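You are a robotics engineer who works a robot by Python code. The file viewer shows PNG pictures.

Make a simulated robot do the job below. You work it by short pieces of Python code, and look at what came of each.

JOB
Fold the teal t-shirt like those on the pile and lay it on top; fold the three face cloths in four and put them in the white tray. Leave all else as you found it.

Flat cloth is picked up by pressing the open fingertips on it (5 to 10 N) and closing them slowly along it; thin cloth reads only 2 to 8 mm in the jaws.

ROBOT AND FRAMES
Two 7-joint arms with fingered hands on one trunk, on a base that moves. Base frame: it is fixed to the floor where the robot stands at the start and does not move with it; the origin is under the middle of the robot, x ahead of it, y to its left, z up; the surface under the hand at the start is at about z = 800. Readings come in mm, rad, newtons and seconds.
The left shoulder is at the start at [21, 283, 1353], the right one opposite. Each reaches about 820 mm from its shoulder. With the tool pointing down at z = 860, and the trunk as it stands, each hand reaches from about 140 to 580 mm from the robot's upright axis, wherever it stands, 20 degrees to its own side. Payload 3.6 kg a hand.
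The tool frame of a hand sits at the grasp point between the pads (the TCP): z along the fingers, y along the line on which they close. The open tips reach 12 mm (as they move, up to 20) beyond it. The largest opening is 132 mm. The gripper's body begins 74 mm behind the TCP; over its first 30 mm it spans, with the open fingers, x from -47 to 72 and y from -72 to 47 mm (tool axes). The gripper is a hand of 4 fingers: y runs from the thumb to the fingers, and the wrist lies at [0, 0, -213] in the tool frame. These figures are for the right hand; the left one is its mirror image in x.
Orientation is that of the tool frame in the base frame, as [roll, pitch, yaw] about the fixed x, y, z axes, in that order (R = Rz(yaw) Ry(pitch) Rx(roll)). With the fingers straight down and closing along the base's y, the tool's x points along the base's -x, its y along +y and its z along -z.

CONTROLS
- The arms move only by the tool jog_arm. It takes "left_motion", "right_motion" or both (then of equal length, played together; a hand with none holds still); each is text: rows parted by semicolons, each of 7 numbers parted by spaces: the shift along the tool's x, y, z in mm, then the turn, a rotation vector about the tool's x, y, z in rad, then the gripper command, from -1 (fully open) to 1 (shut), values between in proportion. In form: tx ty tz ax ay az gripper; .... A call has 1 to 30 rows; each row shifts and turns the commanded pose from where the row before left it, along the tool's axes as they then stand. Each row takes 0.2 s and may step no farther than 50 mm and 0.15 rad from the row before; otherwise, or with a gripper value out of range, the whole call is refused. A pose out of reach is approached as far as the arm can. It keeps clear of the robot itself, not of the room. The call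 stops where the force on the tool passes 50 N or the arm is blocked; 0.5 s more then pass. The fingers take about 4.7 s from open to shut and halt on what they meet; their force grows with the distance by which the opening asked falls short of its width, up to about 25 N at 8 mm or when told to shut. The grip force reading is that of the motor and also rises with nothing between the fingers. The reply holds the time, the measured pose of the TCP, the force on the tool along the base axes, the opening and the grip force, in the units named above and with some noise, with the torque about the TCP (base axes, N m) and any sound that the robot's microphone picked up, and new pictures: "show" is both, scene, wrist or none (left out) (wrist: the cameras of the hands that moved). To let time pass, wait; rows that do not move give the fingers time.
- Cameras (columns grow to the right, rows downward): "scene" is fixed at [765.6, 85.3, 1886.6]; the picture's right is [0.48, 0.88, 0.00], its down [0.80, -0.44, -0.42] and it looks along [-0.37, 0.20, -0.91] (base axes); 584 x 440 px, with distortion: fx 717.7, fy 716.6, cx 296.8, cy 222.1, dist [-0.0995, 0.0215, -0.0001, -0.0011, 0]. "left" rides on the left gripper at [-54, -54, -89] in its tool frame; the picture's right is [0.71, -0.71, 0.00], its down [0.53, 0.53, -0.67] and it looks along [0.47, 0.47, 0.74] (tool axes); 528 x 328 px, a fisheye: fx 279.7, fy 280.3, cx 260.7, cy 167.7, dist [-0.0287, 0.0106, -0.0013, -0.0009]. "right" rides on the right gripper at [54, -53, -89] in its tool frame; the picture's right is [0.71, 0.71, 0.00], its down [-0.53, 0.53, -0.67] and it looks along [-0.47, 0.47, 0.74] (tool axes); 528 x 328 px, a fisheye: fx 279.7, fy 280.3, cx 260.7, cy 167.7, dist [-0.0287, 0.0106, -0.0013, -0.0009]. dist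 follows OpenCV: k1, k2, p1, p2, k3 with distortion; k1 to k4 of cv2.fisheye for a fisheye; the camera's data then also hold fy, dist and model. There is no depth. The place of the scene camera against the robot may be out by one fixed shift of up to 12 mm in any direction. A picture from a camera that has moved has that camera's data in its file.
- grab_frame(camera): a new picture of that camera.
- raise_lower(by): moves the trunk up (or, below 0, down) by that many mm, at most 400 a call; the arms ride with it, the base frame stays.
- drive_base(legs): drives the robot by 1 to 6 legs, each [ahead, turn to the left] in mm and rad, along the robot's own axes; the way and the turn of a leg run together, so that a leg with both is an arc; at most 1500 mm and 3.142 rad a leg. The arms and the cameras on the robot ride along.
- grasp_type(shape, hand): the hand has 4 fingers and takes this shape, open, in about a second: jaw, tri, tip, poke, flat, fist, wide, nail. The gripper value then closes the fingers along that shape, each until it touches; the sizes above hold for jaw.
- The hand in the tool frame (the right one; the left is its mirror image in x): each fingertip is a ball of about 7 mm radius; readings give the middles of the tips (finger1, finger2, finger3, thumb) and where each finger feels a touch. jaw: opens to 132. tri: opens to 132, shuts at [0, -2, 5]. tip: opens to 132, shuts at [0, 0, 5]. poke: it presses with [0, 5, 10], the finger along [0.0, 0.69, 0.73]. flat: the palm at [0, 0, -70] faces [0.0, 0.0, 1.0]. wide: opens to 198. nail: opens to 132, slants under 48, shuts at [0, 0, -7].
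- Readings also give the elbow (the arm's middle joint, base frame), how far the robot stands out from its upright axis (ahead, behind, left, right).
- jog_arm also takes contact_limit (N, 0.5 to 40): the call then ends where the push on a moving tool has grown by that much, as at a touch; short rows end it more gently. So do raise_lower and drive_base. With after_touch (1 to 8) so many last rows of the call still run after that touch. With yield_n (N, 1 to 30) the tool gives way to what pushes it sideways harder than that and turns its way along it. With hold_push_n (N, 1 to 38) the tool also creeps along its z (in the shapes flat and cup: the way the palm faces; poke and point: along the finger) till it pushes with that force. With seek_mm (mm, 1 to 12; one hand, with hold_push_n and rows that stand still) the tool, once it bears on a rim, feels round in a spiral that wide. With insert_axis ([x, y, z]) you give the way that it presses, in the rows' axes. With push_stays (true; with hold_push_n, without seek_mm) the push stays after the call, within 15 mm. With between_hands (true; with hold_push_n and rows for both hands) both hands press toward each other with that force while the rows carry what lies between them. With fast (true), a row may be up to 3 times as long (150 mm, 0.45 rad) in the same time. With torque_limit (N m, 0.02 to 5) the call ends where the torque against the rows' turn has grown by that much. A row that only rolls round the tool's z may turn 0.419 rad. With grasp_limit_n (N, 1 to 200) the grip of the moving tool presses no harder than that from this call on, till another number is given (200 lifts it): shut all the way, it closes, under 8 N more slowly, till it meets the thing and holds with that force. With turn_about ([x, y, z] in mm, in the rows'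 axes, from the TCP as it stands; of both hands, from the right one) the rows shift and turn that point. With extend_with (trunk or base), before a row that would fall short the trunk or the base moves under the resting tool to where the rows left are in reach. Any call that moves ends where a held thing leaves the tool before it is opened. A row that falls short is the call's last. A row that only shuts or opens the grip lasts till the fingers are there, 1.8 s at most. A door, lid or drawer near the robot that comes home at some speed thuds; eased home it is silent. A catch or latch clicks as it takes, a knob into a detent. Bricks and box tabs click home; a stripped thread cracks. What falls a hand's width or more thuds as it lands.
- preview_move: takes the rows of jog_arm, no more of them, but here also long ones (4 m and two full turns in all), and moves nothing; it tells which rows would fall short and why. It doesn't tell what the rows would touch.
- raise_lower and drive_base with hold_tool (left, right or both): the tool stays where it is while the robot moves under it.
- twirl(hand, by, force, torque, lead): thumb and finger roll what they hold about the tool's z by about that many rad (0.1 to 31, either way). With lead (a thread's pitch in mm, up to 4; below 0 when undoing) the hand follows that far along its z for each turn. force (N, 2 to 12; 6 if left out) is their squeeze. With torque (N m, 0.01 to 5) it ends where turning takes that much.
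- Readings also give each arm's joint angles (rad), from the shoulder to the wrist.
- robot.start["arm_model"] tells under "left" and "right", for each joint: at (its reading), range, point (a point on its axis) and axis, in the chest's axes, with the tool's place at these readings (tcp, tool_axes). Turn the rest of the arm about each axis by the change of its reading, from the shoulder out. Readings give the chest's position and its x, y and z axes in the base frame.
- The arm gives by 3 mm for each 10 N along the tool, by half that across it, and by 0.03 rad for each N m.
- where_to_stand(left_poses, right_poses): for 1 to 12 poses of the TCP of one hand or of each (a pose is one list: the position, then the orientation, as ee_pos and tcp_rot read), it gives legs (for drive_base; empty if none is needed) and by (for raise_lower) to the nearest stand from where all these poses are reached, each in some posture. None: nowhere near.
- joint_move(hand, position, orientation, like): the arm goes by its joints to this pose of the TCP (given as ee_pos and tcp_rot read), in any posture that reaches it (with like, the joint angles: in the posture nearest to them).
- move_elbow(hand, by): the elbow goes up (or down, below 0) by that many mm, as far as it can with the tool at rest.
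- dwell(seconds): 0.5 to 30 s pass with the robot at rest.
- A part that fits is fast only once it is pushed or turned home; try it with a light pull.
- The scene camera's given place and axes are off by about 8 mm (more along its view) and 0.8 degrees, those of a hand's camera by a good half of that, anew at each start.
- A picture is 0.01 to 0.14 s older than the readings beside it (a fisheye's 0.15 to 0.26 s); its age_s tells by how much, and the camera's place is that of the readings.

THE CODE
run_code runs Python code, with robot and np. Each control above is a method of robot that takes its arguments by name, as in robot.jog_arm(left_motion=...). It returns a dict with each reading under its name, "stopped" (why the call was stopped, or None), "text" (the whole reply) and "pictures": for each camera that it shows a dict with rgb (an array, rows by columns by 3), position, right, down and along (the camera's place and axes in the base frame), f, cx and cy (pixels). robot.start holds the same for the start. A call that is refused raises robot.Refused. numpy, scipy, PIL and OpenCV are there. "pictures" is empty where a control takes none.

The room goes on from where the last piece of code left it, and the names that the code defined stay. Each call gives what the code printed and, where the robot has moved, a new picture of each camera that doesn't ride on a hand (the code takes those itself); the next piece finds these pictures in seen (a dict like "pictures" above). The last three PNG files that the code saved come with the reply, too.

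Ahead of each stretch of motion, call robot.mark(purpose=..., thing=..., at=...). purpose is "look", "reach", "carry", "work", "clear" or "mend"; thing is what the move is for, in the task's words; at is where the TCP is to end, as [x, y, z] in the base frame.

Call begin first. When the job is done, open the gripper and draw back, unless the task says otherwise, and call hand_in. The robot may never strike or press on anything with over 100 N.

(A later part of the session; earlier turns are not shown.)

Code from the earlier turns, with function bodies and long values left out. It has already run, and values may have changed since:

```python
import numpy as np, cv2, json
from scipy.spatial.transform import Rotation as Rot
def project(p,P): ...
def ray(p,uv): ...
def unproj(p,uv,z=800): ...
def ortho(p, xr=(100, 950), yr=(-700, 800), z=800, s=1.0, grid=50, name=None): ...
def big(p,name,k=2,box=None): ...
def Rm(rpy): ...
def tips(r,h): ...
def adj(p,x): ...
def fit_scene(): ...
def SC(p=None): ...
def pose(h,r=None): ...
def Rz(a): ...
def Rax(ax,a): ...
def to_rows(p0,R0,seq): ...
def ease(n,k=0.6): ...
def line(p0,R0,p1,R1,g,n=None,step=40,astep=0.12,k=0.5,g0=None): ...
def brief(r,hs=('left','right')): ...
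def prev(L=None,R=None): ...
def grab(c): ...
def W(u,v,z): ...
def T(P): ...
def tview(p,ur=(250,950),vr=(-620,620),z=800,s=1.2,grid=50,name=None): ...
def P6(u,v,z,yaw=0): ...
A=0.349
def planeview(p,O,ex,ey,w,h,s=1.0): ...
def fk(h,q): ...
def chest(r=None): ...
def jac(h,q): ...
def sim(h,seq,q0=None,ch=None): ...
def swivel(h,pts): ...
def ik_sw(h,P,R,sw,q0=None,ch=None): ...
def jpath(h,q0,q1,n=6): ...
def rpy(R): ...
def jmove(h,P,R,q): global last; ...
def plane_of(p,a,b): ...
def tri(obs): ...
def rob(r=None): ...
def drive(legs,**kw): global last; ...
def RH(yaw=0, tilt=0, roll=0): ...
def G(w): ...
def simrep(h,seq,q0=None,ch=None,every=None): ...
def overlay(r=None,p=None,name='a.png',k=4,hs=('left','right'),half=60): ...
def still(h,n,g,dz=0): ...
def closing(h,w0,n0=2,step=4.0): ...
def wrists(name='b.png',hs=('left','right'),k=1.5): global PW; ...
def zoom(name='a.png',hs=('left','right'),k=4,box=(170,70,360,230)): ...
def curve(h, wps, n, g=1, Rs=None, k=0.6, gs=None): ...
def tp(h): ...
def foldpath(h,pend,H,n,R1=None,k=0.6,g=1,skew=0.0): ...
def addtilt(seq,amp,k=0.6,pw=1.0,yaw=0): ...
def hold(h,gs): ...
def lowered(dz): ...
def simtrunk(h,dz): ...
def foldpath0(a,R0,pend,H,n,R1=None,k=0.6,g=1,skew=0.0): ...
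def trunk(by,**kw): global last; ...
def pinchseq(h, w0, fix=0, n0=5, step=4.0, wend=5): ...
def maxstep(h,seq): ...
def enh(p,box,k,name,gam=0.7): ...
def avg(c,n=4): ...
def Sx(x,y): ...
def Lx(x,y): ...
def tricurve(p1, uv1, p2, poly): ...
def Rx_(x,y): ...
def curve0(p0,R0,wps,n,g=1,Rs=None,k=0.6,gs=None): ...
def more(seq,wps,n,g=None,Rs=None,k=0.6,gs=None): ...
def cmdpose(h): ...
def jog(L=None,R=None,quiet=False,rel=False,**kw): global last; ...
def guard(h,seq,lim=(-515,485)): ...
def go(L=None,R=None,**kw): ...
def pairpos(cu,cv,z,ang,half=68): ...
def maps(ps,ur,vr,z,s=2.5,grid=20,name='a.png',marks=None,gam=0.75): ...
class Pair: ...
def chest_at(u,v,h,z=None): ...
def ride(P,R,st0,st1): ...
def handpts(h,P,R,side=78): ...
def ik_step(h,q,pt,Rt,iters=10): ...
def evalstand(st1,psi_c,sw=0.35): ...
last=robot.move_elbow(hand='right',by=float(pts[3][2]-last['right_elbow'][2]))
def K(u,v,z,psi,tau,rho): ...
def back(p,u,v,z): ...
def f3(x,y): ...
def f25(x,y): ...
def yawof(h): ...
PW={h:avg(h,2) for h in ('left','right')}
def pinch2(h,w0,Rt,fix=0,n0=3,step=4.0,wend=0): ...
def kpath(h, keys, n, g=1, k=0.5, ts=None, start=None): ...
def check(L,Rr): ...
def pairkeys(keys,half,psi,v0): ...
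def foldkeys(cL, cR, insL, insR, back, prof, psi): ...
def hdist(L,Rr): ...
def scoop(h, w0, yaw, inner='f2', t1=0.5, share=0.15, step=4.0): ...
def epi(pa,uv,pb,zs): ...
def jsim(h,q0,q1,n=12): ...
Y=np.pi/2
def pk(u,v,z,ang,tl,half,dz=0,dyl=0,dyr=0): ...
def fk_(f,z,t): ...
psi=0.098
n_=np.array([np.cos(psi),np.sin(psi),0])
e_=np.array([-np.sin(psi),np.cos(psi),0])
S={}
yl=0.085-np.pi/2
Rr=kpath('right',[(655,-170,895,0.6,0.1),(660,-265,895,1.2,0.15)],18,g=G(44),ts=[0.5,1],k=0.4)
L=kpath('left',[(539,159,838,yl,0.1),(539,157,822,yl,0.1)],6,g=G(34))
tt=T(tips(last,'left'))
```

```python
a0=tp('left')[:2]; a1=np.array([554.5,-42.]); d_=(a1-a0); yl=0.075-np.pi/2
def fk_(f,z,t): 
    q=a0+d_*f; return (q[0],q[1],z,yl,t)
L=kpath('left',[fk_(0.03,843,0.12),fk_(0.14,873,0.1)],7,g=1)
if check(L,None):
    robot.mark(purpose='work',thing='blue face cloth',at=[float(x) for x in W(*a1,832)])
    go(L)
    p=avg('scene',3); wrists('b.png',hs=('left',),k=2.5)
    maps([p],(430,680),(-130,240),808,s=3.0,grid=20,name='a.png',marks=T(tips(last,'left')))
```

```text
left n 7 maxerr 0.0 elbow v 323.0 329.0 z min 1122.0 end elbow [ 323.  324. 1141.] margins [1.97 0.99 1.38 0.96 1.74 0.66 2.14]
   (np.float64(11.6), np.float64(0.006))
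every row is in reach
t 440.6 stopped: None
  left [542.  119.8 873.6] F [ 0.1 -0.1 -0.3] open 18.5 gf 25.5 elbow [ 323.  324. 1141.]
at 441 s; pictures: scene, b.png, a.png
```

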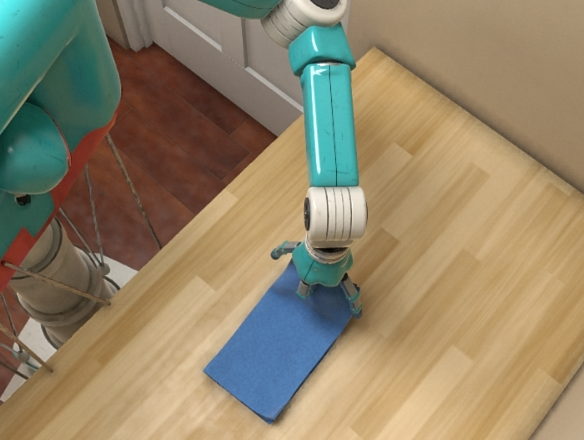

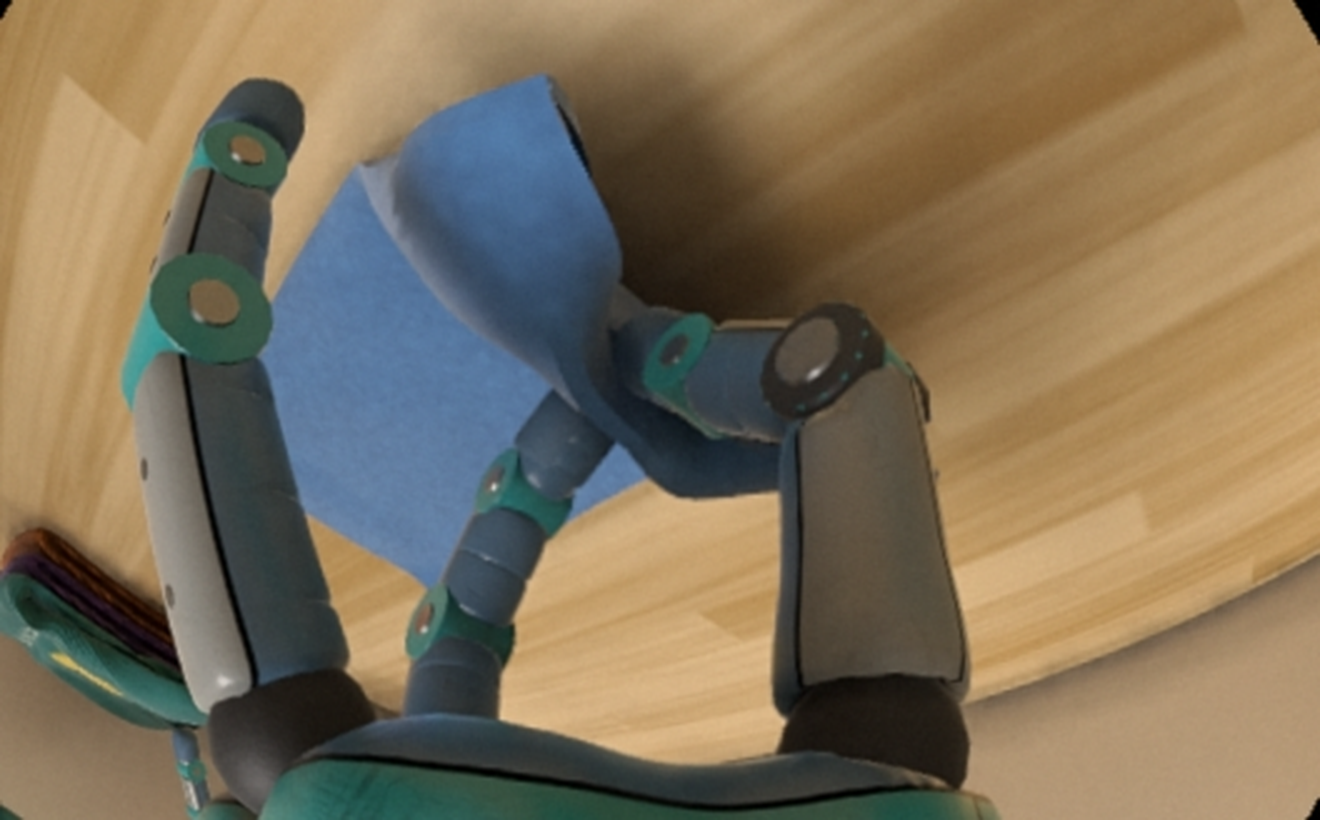

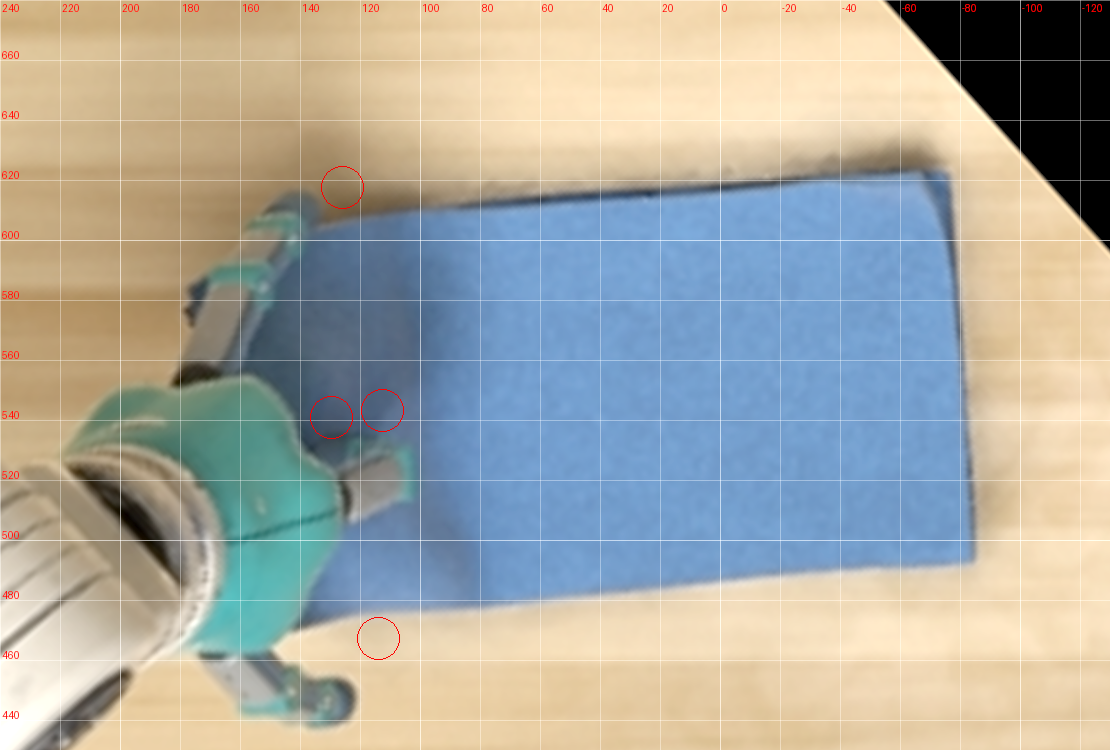

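```python
L=kpath('left',[fk_(0.3,891,0.06),fk_(0.5,898,0.0),fk_(0.72,882,-0.1),fk_(0.92,845,-0.2)],16,g=1)
if check(L,None):
    go(L)
    p=avg('scene',4); wrists('b.png')
    maps([p,PW['left']],(450,680),(-120,120),810,s=3.2,grid=20,name='a.png',marks=T(tips(last,'left')))
```

```text
left n 16 maxerr 0.0 elbow v 154.0 321.0 z min 1132.0 end elbow [ 390.  154. 1132.] margins [1.92 0.43 1.2  0.93 1.74 0.46 2.3 ]
   (np.float64(14.1), np.float64(0.03))
every row is in reach
t 444.4 stopped: None
  left [553.7 -25.8 843.6] F [0.  0.6 0.7] open 17.6 gf 24.9 elbow [ 389.  155. 1131.]
at 444 s; pictures: scene, b.png, a.png
```

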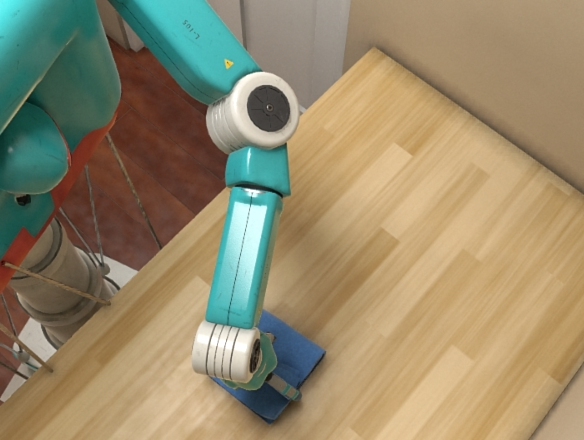

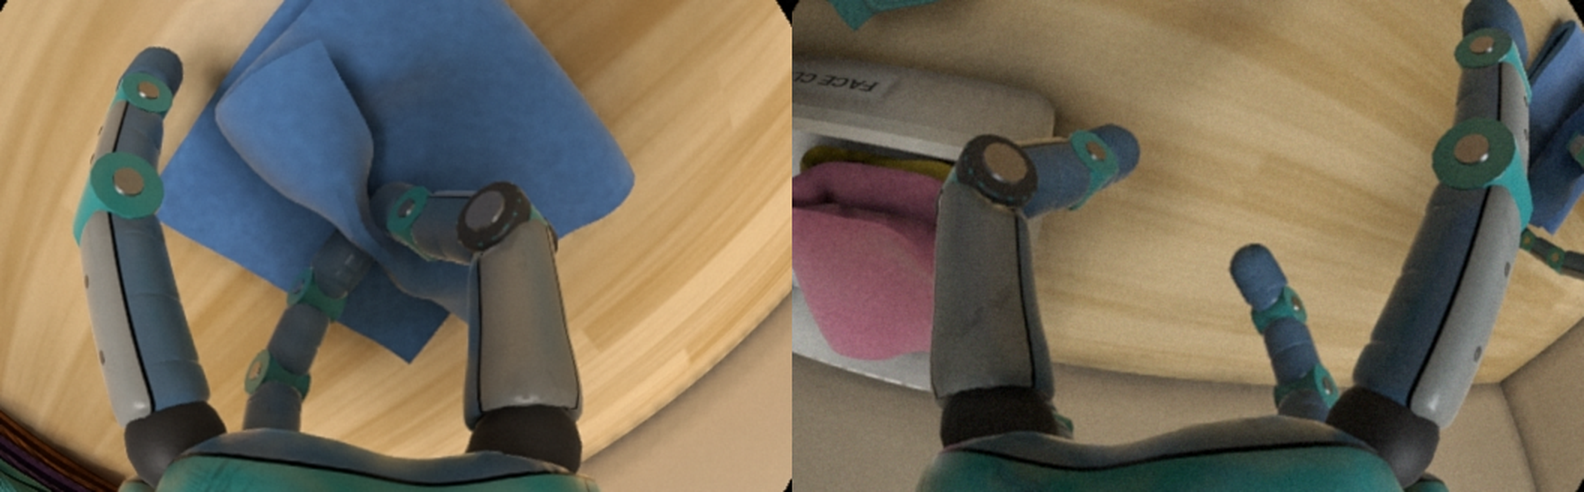

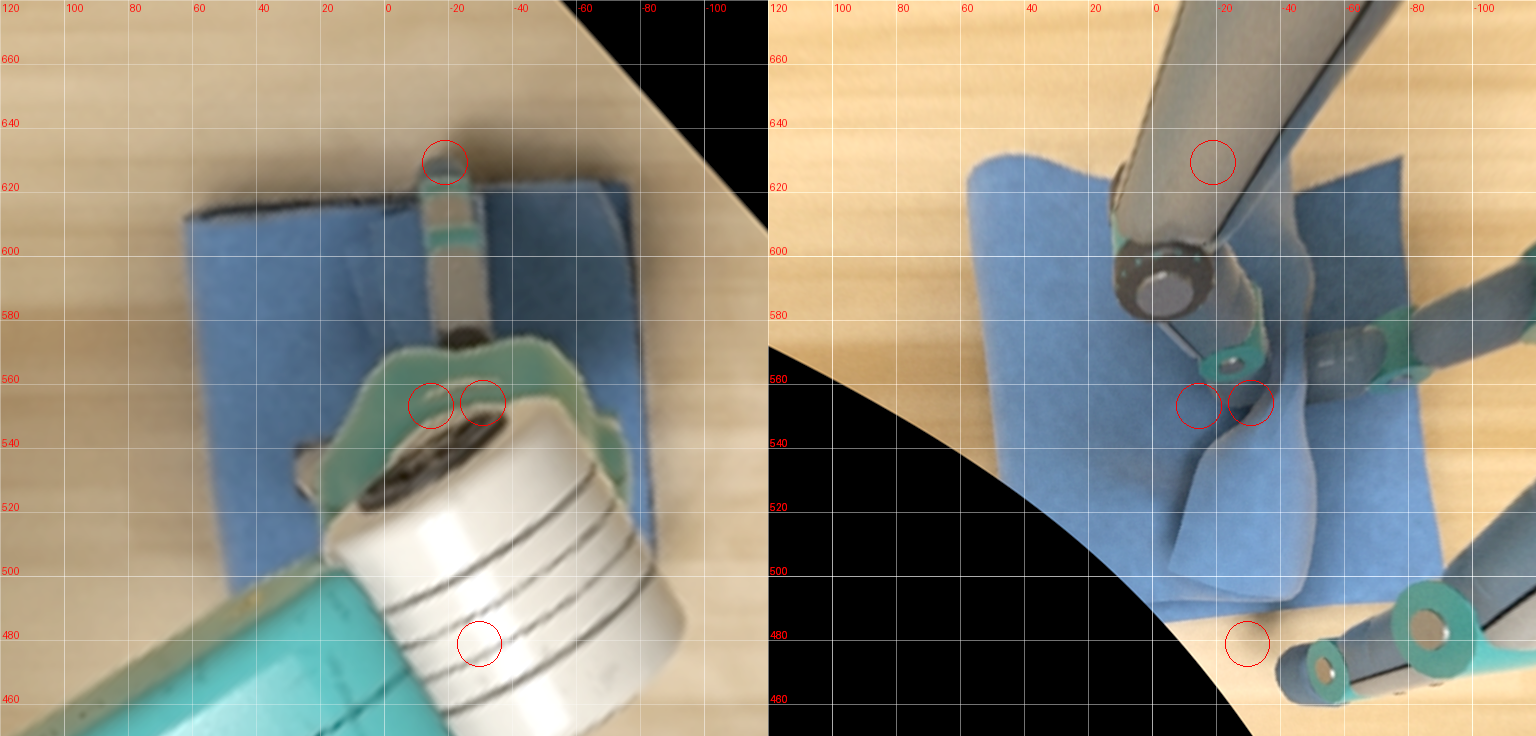

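```python
y3=yl-0.04
L=kpath('left',[(554,-35,837,y3,-0.2),(555,-42,831,y3,-0.2)],5,g=1)
a=T(L[-1][0]); R0=L[-1][1]; e_=np.array([np.sin(0.06),-np.cos(0.06),0])
L+=[(W(*(a+e_*d+[0,0,dz])),R0,G(w)) for d,dz,w in ((0,0,0),(0,0,20),(1,1,26),(2,2,31),(3,4,36))]
L+=kpath('left',[(*(a+e_*16+[0,0,11]),y3,-0.15),(*(a+e_*30+[0,0,22]),y3,-0.08),(*(a+e_*24+[0,0,50]),y3,-0.03)],9,g=G(36),start=L[-1][:2])
if check(L,None):
    go(L)
    p=avg('scene',4); wrists('b.png')
    maps([p,PW['left']],(450,680),(-120,120),815,s=3.2,grid=20,name='a.png',marks=T(tips(last,'left')))
```

```text
left n 19 maxerr 0.0 elbow v 132.0 162.0 z min 1128.0 end elbow [ 392.  162. 1138.] margins [1.91 0.35 1.18 0.99 1.87 0.49 2.48]
   (np.float64(9.7), np.float64(0.033))
every row is in reach
t 448.7 stopped: None
  left [556.5 -66.1 882.1] F [-0.   0.2  0. ] open 35.9 gf 0.0 elbow [ 393.  161. 1138.]
at 449 s; pictures: scene, b.png, a.png
```

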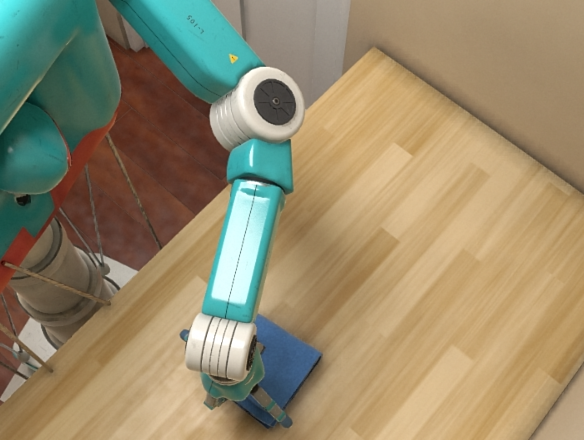

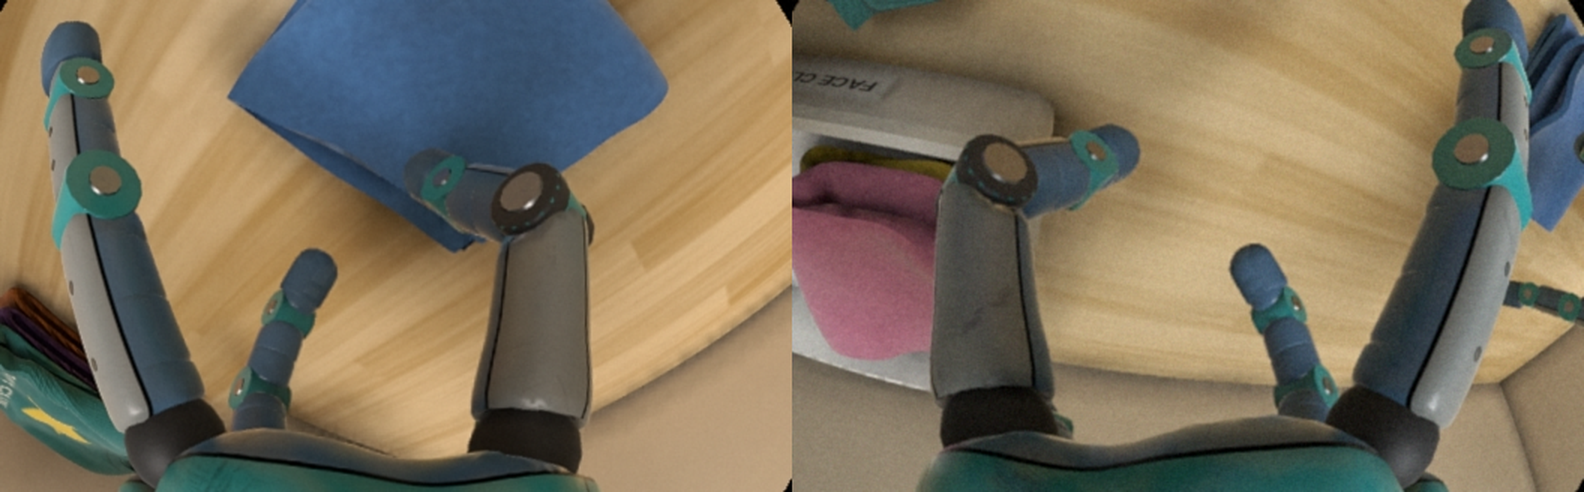

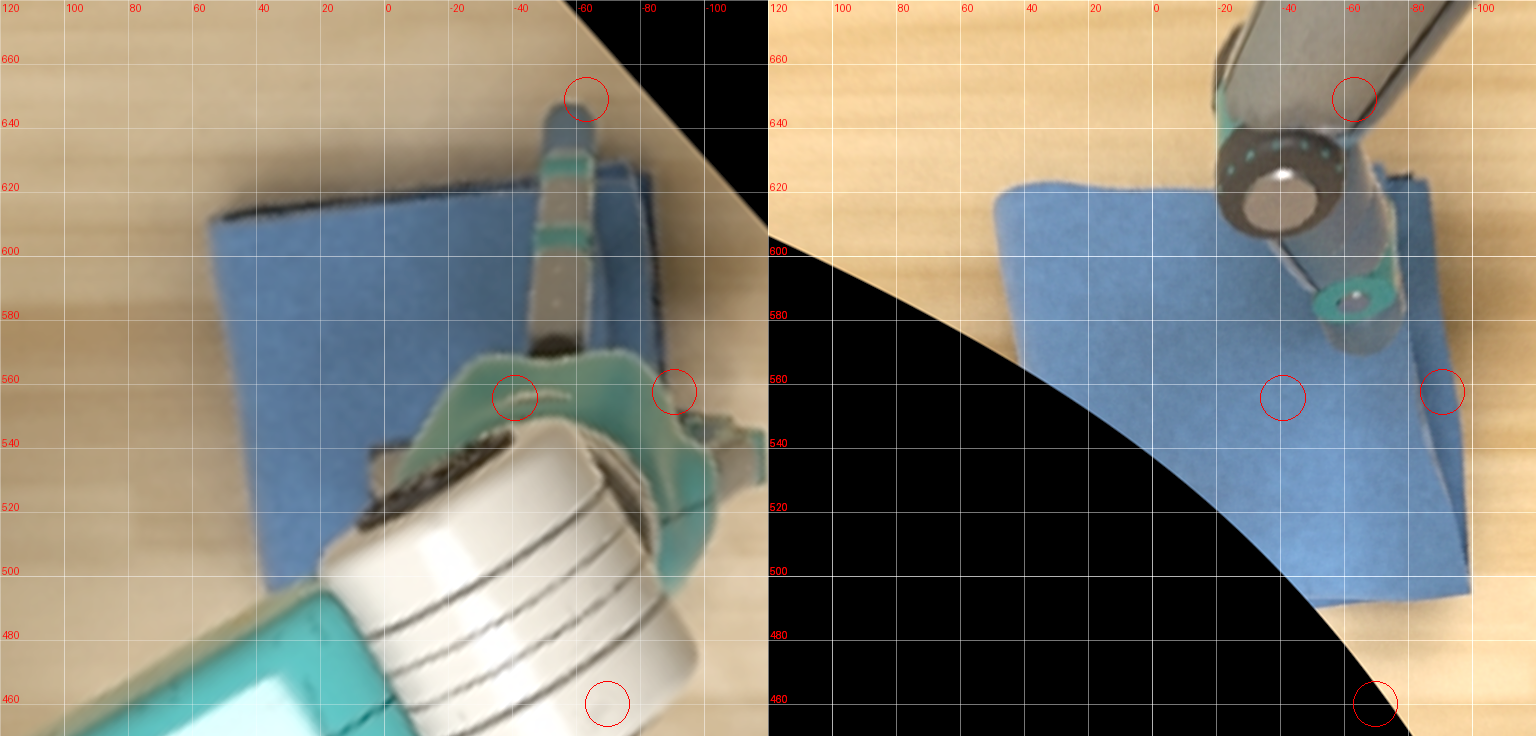

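```python
ys=0.08+np.pi/2
L=kpath('left',[(550,60,905,y3+0.3,0.03),(520,215,950,y3+0.9,0.15)],18,g=list(np.linspace(G(36),G(100),18)),ts=[0.45,1])
Rr=kpath('right',[(615,-190,890,1.42,0.17),(559,-76,860,ys,0.17)],18,g=G(44),ts=[0.48,1])
print(hdist(L,Rr))
if check(L,Rr):
    robot.mark(purpose='reach',thing='blue face cloth',at=[float(x) for x in W(559,-74,820)])
    go(L,Rr)
    wrists('b.png')
    maps([PW['right']],(470,640),(-130,60),808,s=4.5,grid=20,name='a.png',marks=T(tips(last,'right')))
```

```text
[112. 120. 130. 141. 150. 152. 155. 159. 164. 170. 177. 185. 193. 201.
 197. 192. 189. 186.]
left n 18 maxerr 0.0 elbow v 170.0 389.0 z min 1133.0 end elbow [ 250.  389. 1155.] margins [1.87 0.47 1.31 0.66 1.76 0.47 2.53]
   (np.float64(20.8), np.float64(0.079))
right n 18 maxerr 0.0 elbow v -497.0 -378.0 z min 1031.0 end elbow [ 454. -378. 1032.] margins [1.51 0.61 1.8  0.7  2.15 0.29 2.6 ]
   (np.float64(16.3), np.float64(0.033))
  dist [228. 241. 257. 274. 290. 302.]
every row is in reach
t 452.7 stopped: None
  left [518.5 215.4 948.5] F [-0.2  0.3 -0.4] open 98.1 gf 0.2 elbow [ 248.  392. 1156.]
  right [558.4 -75.8 861.1] F [-0.1 -0.7  0.4] open 43.1 gf 0.0 elbow [ 457. -380. 1033.]
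at 453 s; pictures: scene, b.png, a.png
```

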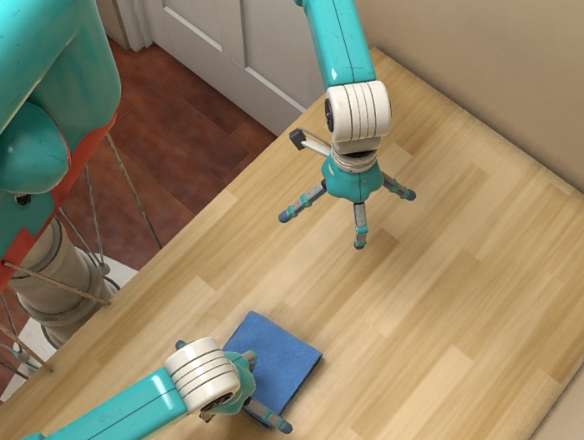

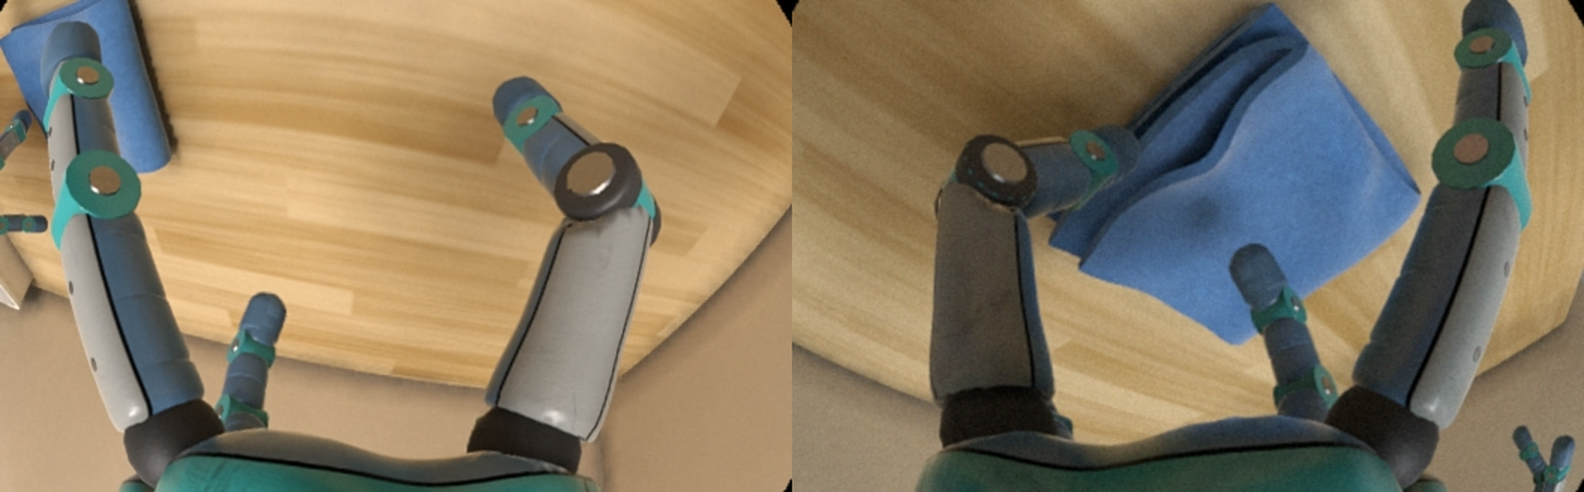

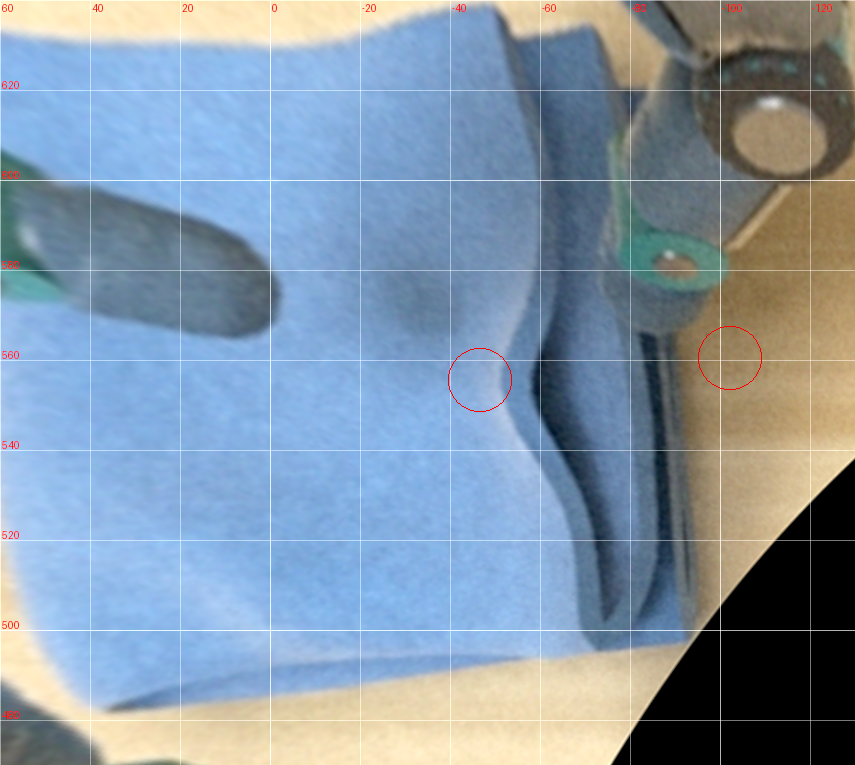

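```python
Rr=kpath('right',[(559,-72,842,ys,0.15),(559,-71.5,824,ys,0.15)],6,g=G(44))
go(None,Rr)
jog(None,hold('right',[G(44)]*5),rel=True,hold_push_n=8)
tt=T(tips(last,'right')); print(tt.round(1), last.get('right_touch'))
wrists('a.png',hs=('right',),k=2.5)
```

```text
t 454.2 stopped: None
  right [558.8 -71.4 824.3] F [ 0.1 -0.1  1.2] open 43.3 gf 0.1 elbow [ 451. -372. 1030.]
t 455.5 stopped: None
  right [558.6 -70.5 819.6] F [ 0.1 -0.9  4.9] open 44.9 gf 0.0 elbow [ 450. -371. 1029.]
[[462.5 -79.4 828.2]
 [556.6 -43.  820.3]
 [654.1 -64.7 830.2]
 [560.7 -97.  810.5]] None
at 456 s; pictures: scene, a.png
```

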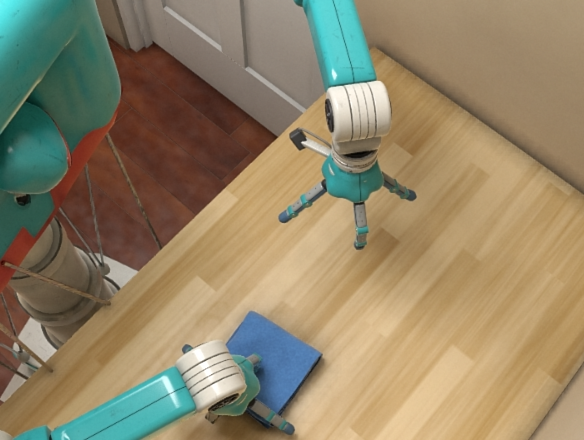

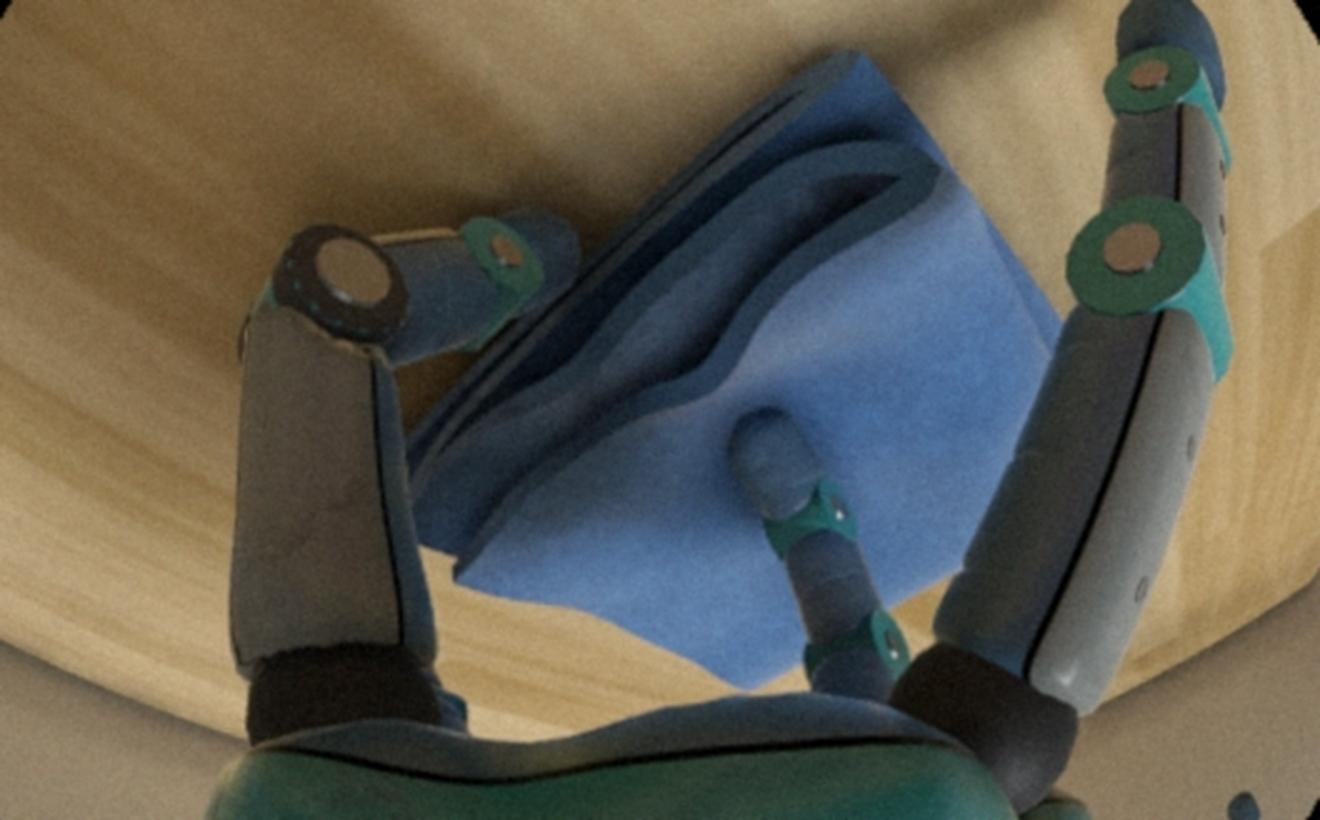

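```python
Rr=scoop('right',44,ys,t1=0.40,share=0.15,step=3.5)
# lower the thumb by 2.5 mm, turning about the inner fingertip
p0,R0=pose('right'); ax=Rz(A+ys)@np.array([0,-1.,0]); dR=Rot.from_rotvec(ax*0.045).as_matrix()
pre=[(p0+[0,0,-1.25],dR@R0,G(44))]*2
Rr=pre+[(P+[0,0,-1.25],dR@R,g) for P,R,g in Rr]
print(T(tips(last,'right'))[3].round(1), T(pre[0][0]+pre[0][1]@np.array(last['right_fingertips'][3])).round(1))
if check(None,Rr):
    jog(None,Rr,rel=True,hold_push_n=7)
    print(T(tips(last,'right')).round(1), last.get('right_touch'))
    wrists('b.png',hs=('right',),k=2.5)
```

```text
[560.7 -97.  810.5] [560.6 -96.5 808. ]
right n 14 maxerr 0.0 elbow v -404.0 -378.0 z min 1015.0 end elbow [ 426. -404. 1015.] margins [1.54 0.6  1.76 0.97 2.19 0.53 2.44]
   (np.float64(1.5), np.float64(0.045))
every row is in reach
t 458.7 stopped: None
  right [558.2 -59.6 817.9] F [-0.1 -2.3  5.9] open 22.0 gf 25.2 elbow [ 427. -404. 1015.]
[[478.2 -64.8 816.7]
 [556.9 -48.9 820.9]
 [633.6 -51.7 813.9]
 [558.5 -68.4 811.7]] None
at 459 s; pictures: scene, b.png
```

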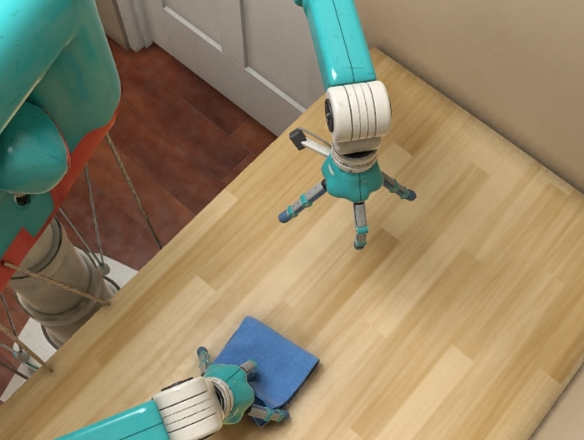

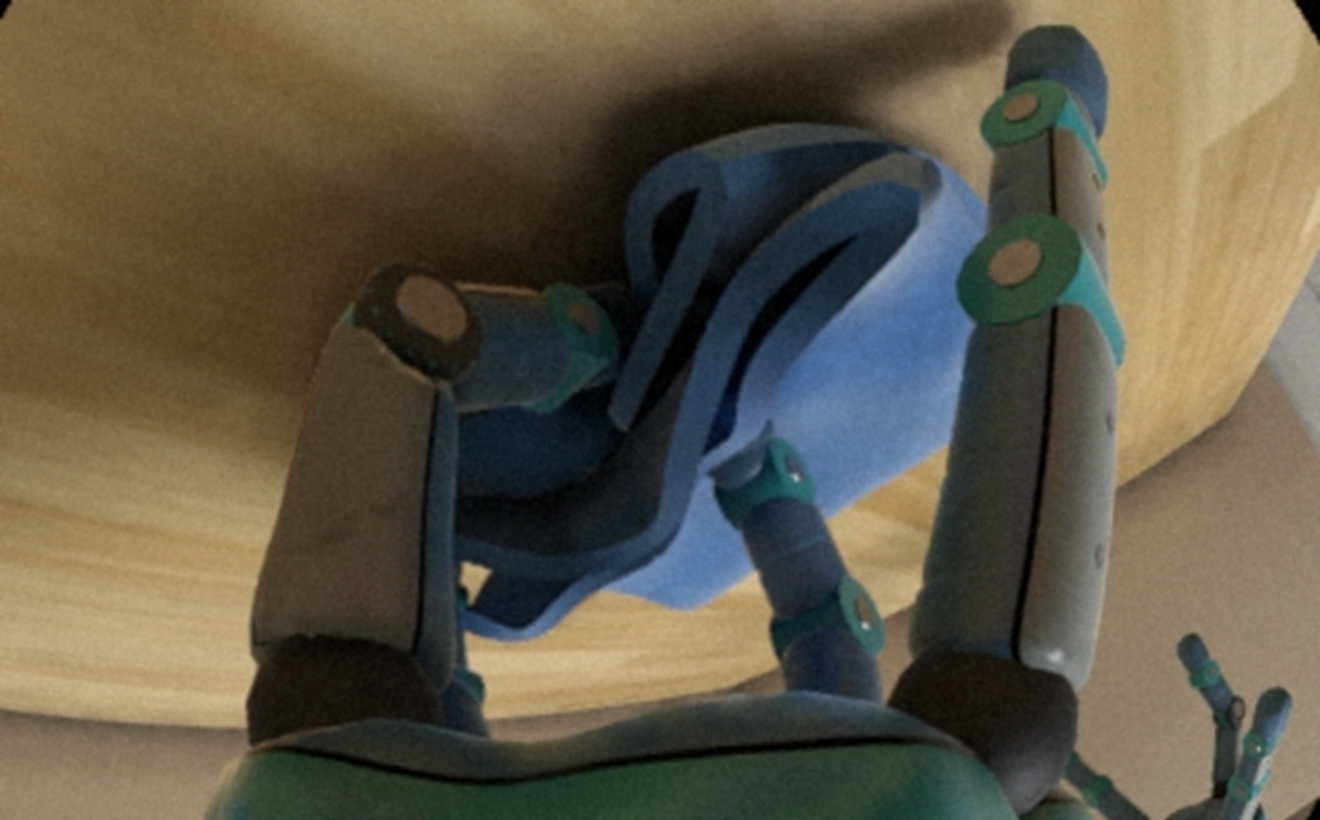

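```python
R1=kpath('right',[(559,-58,865,ys,0.42),(580,-70,920,1.62,0.36),(625,-105,968,1.6,0.28,-0.08)],12,g=1)
if check(None,R1):
    robot.mark(purpose='carry',thing='blue face cloth',at=[float(x) for x in W(792,-380,880)])
    go(None,R1)
    wrists('b.png'); pr=avg('right',6); enh(pr,(110,0,430,250),4,'a.png',gam=0.55)
```

```text
right n 12 maxerr 0.0 elbow v -409.0 -398.0 z min 1016.0 end elbow [ 498. -409. 1065.] margins [1.55 0.65 1.83 0.71 2.12 0.27 2.45]
   (np.float64(20.5), np.float64(0.03))
every row is in reach
t 461.5 stopped: None
  right [ 624.9 -104.5  968.9] F [-0.4 -0.4 -0.3] open 19.8 gf 25.0 elbow [ 501. -409. 1068.]
at 462 s; pictures: scene, b.png, a.png
```

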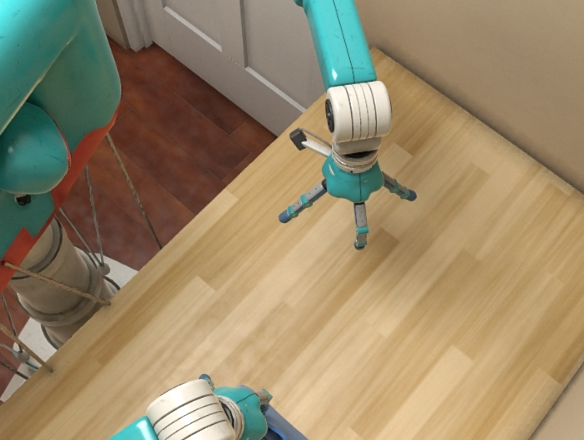

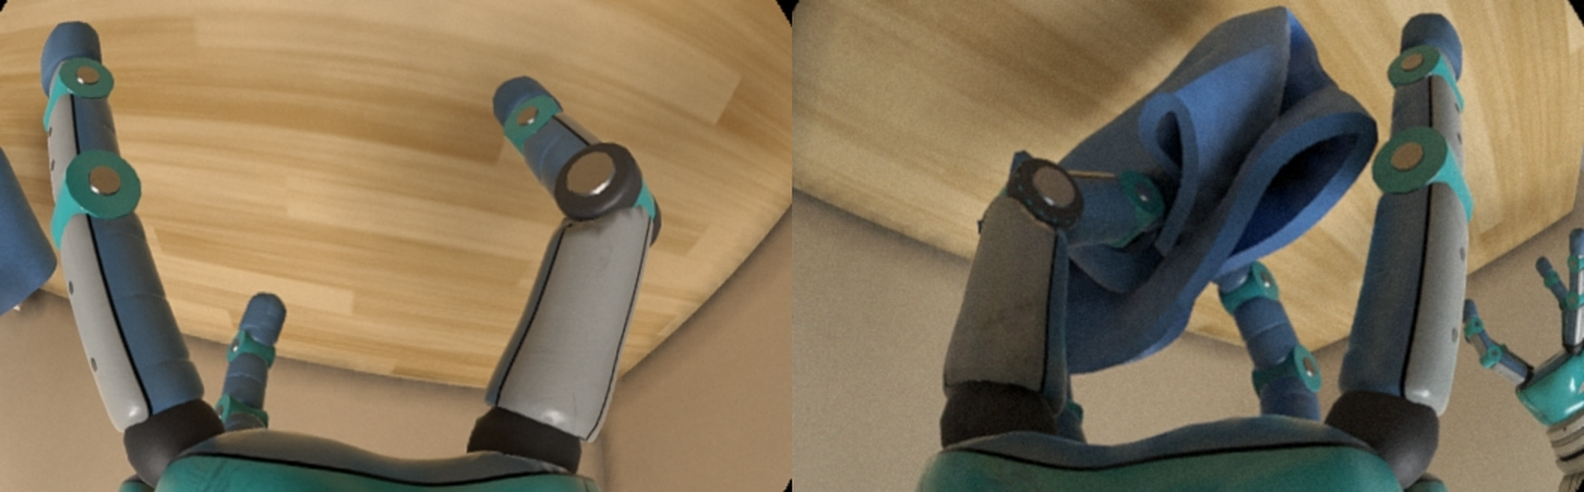

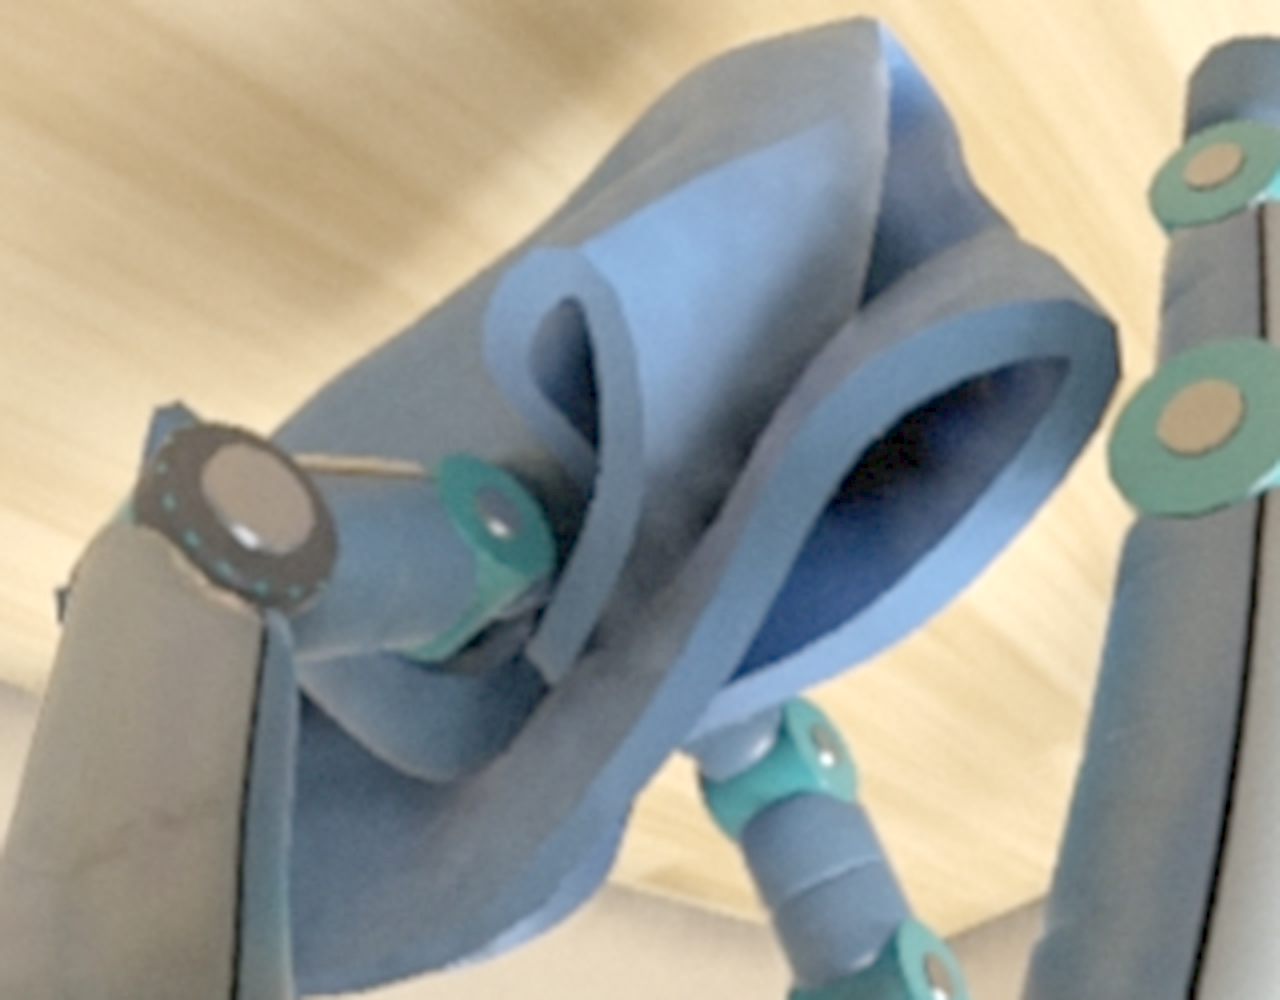

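```python
Pt,Rt=W(790,-458,1020),RH(Y,-0.16,-0.3)
keys=[(790,-458,980,Y,-0.2,-0.18),(790,-444,953,Y,-0.28,-0.1),(790,-410,925,Y,-0.4,-0.04),(790,-380,901,Y,-0.5,0)]
R3=kpath('right',keys,16,start=(Pt,Rt))
qq,e,pts=ik_sw('right',Pt,Rt,0.2); print(round(e,1),T(pts[3]).round(),qq.round(2)); simrep('right',R3,q0=qq)
J=jsim('right',last['right_joint angles'],qq); print(J[::2])
if e<1 and J[:,4].min()>-505:
    jmove('right',Pt,Rt,qq)
    pr=avg('right',4); big(pr,'b.png',3)
```

```text
0.1 [ 487. -471. 1066.] [ 0.5   0.46  0.25  1.66  0.15 -1.96 -1.48]
right n 16 maxerr 0.0 elbow v -471.0 -383.0 z min 1066.0 end elbow [ 520. -383. 1087.] margins [1.65 0.68 2.32 0.88 2.72 0.05 1.52]
[[ 624. -104.  970.  502. -409. 1068.]
 [ 683. -149.  985.  500. -420. 1067.]
 [ 731. -206.  997.  499. -431. 1067.]
 [ 766. -272. 1007.  496. -442. 1067.]
 [ 787. -345. 1014.  493. -454. 1066.]
 [ 793. -420. 1019.  489. -465. 1066.]]
t 464.3 stopped: None
  right [898.9, -160.5, 1019.6] [-2.974, 0.293, -2.742] F [-0.3, -0.1, 0.1] open 19.1 gf 25.0 elbow [621.0, -283.2, 1069.1]
  q [0.494, 0.485, 0.23, 1.658, 0.185, -1.958, -1.457]
at 467 s; pictures: scene, b.png
```

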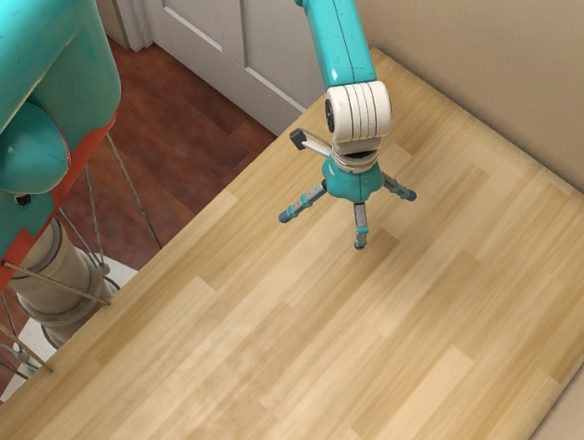

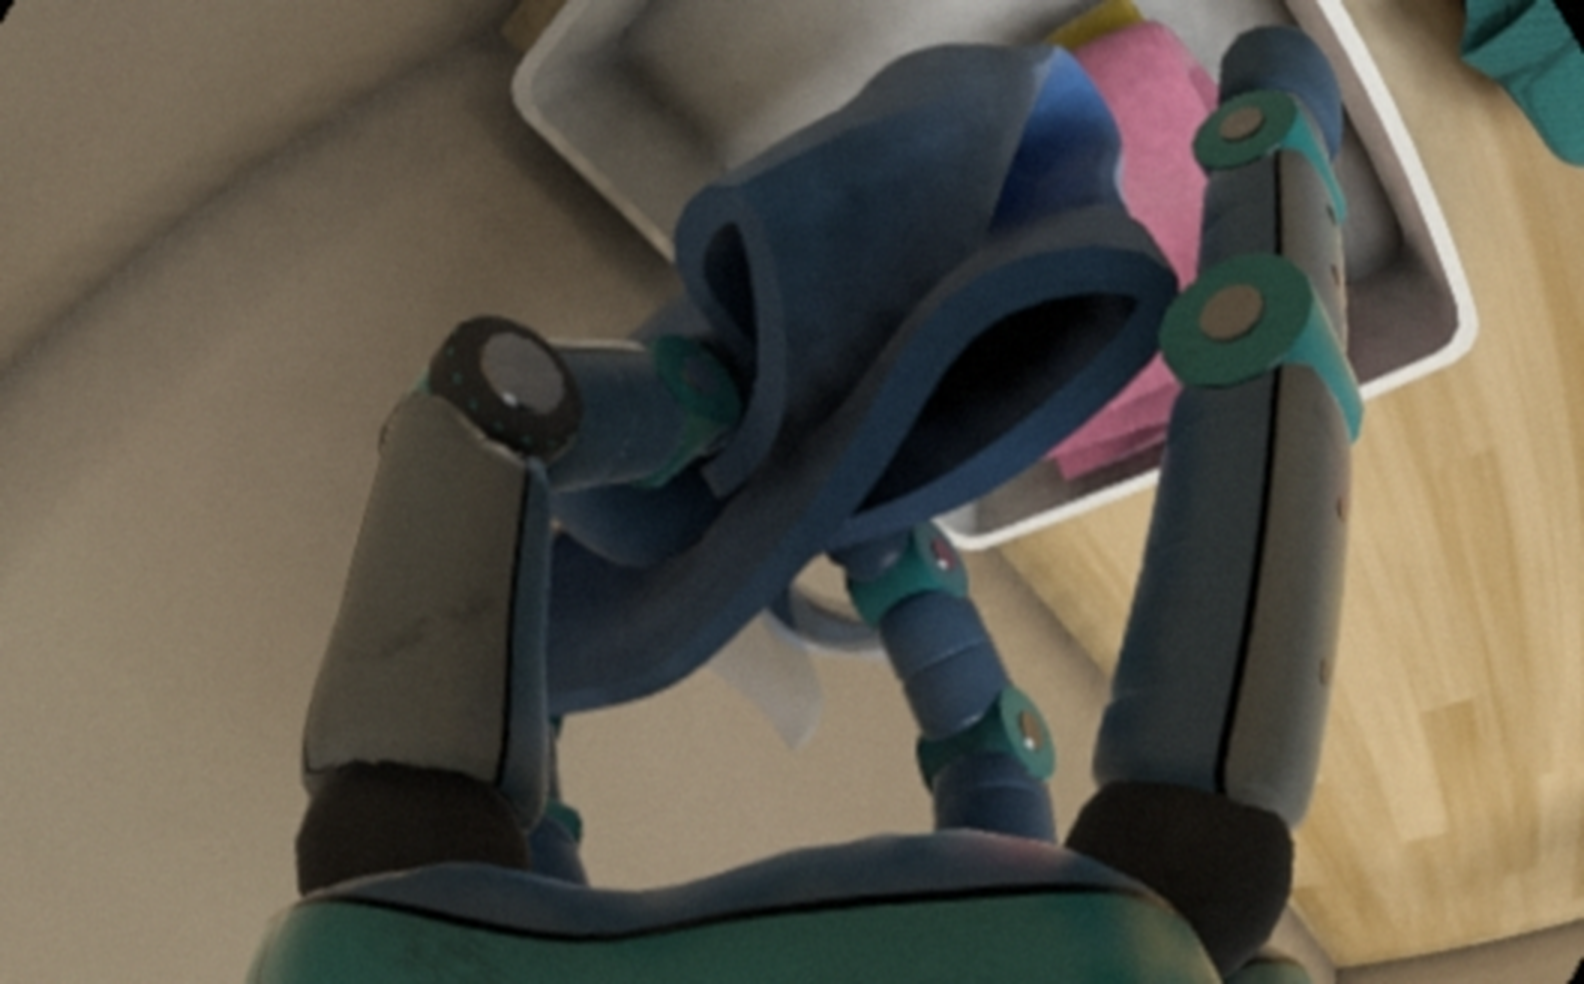

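```python
pr=avg('right',10); enh(pr,(160,150,340,280),8,'a.png',gam=0.5)
P0,R0=pose('right')
for uv in ((266,248),(280,215),(293,212)):
    d=ray(pr,[uv])[0]
    print(uv,[((T(pr['position']+d*t)-T(P0)).round().tolist(),round(np.linalg.norm(pr['position']+d*t-P0))) for t in range(130,200,15)])
```

```text
(266, 248) [([16.0, 31.0, 22.0], 41), ([26.0, 40.0, 16.0], 50), ([37.0, 48.0, 9.0], 61), ([48.0, 56.0, 3.0], 74), ([59.0, 65.0, -3.0], 87)]
(280, 215) [([9.0, 27.0, 7.0], 29), ([19.0, 35.0, -1.0], 40), ([29.0, 43.0, -9.0], 52), ([39.0, 51.0, -17.0], 66), ([49.0, 59.0, -25.0], 80)]
(293, 212) [([4.0, 30.0, 5.0], 31), ([14.0, 38.0, -4.0], 41), ([23.0, 46.0, -12.0], 53), ([32.0, 55.0, -20.0], 67), ([42.0, 63.0, -29.0], 81)]
at 467 s; pictures: a.png
```

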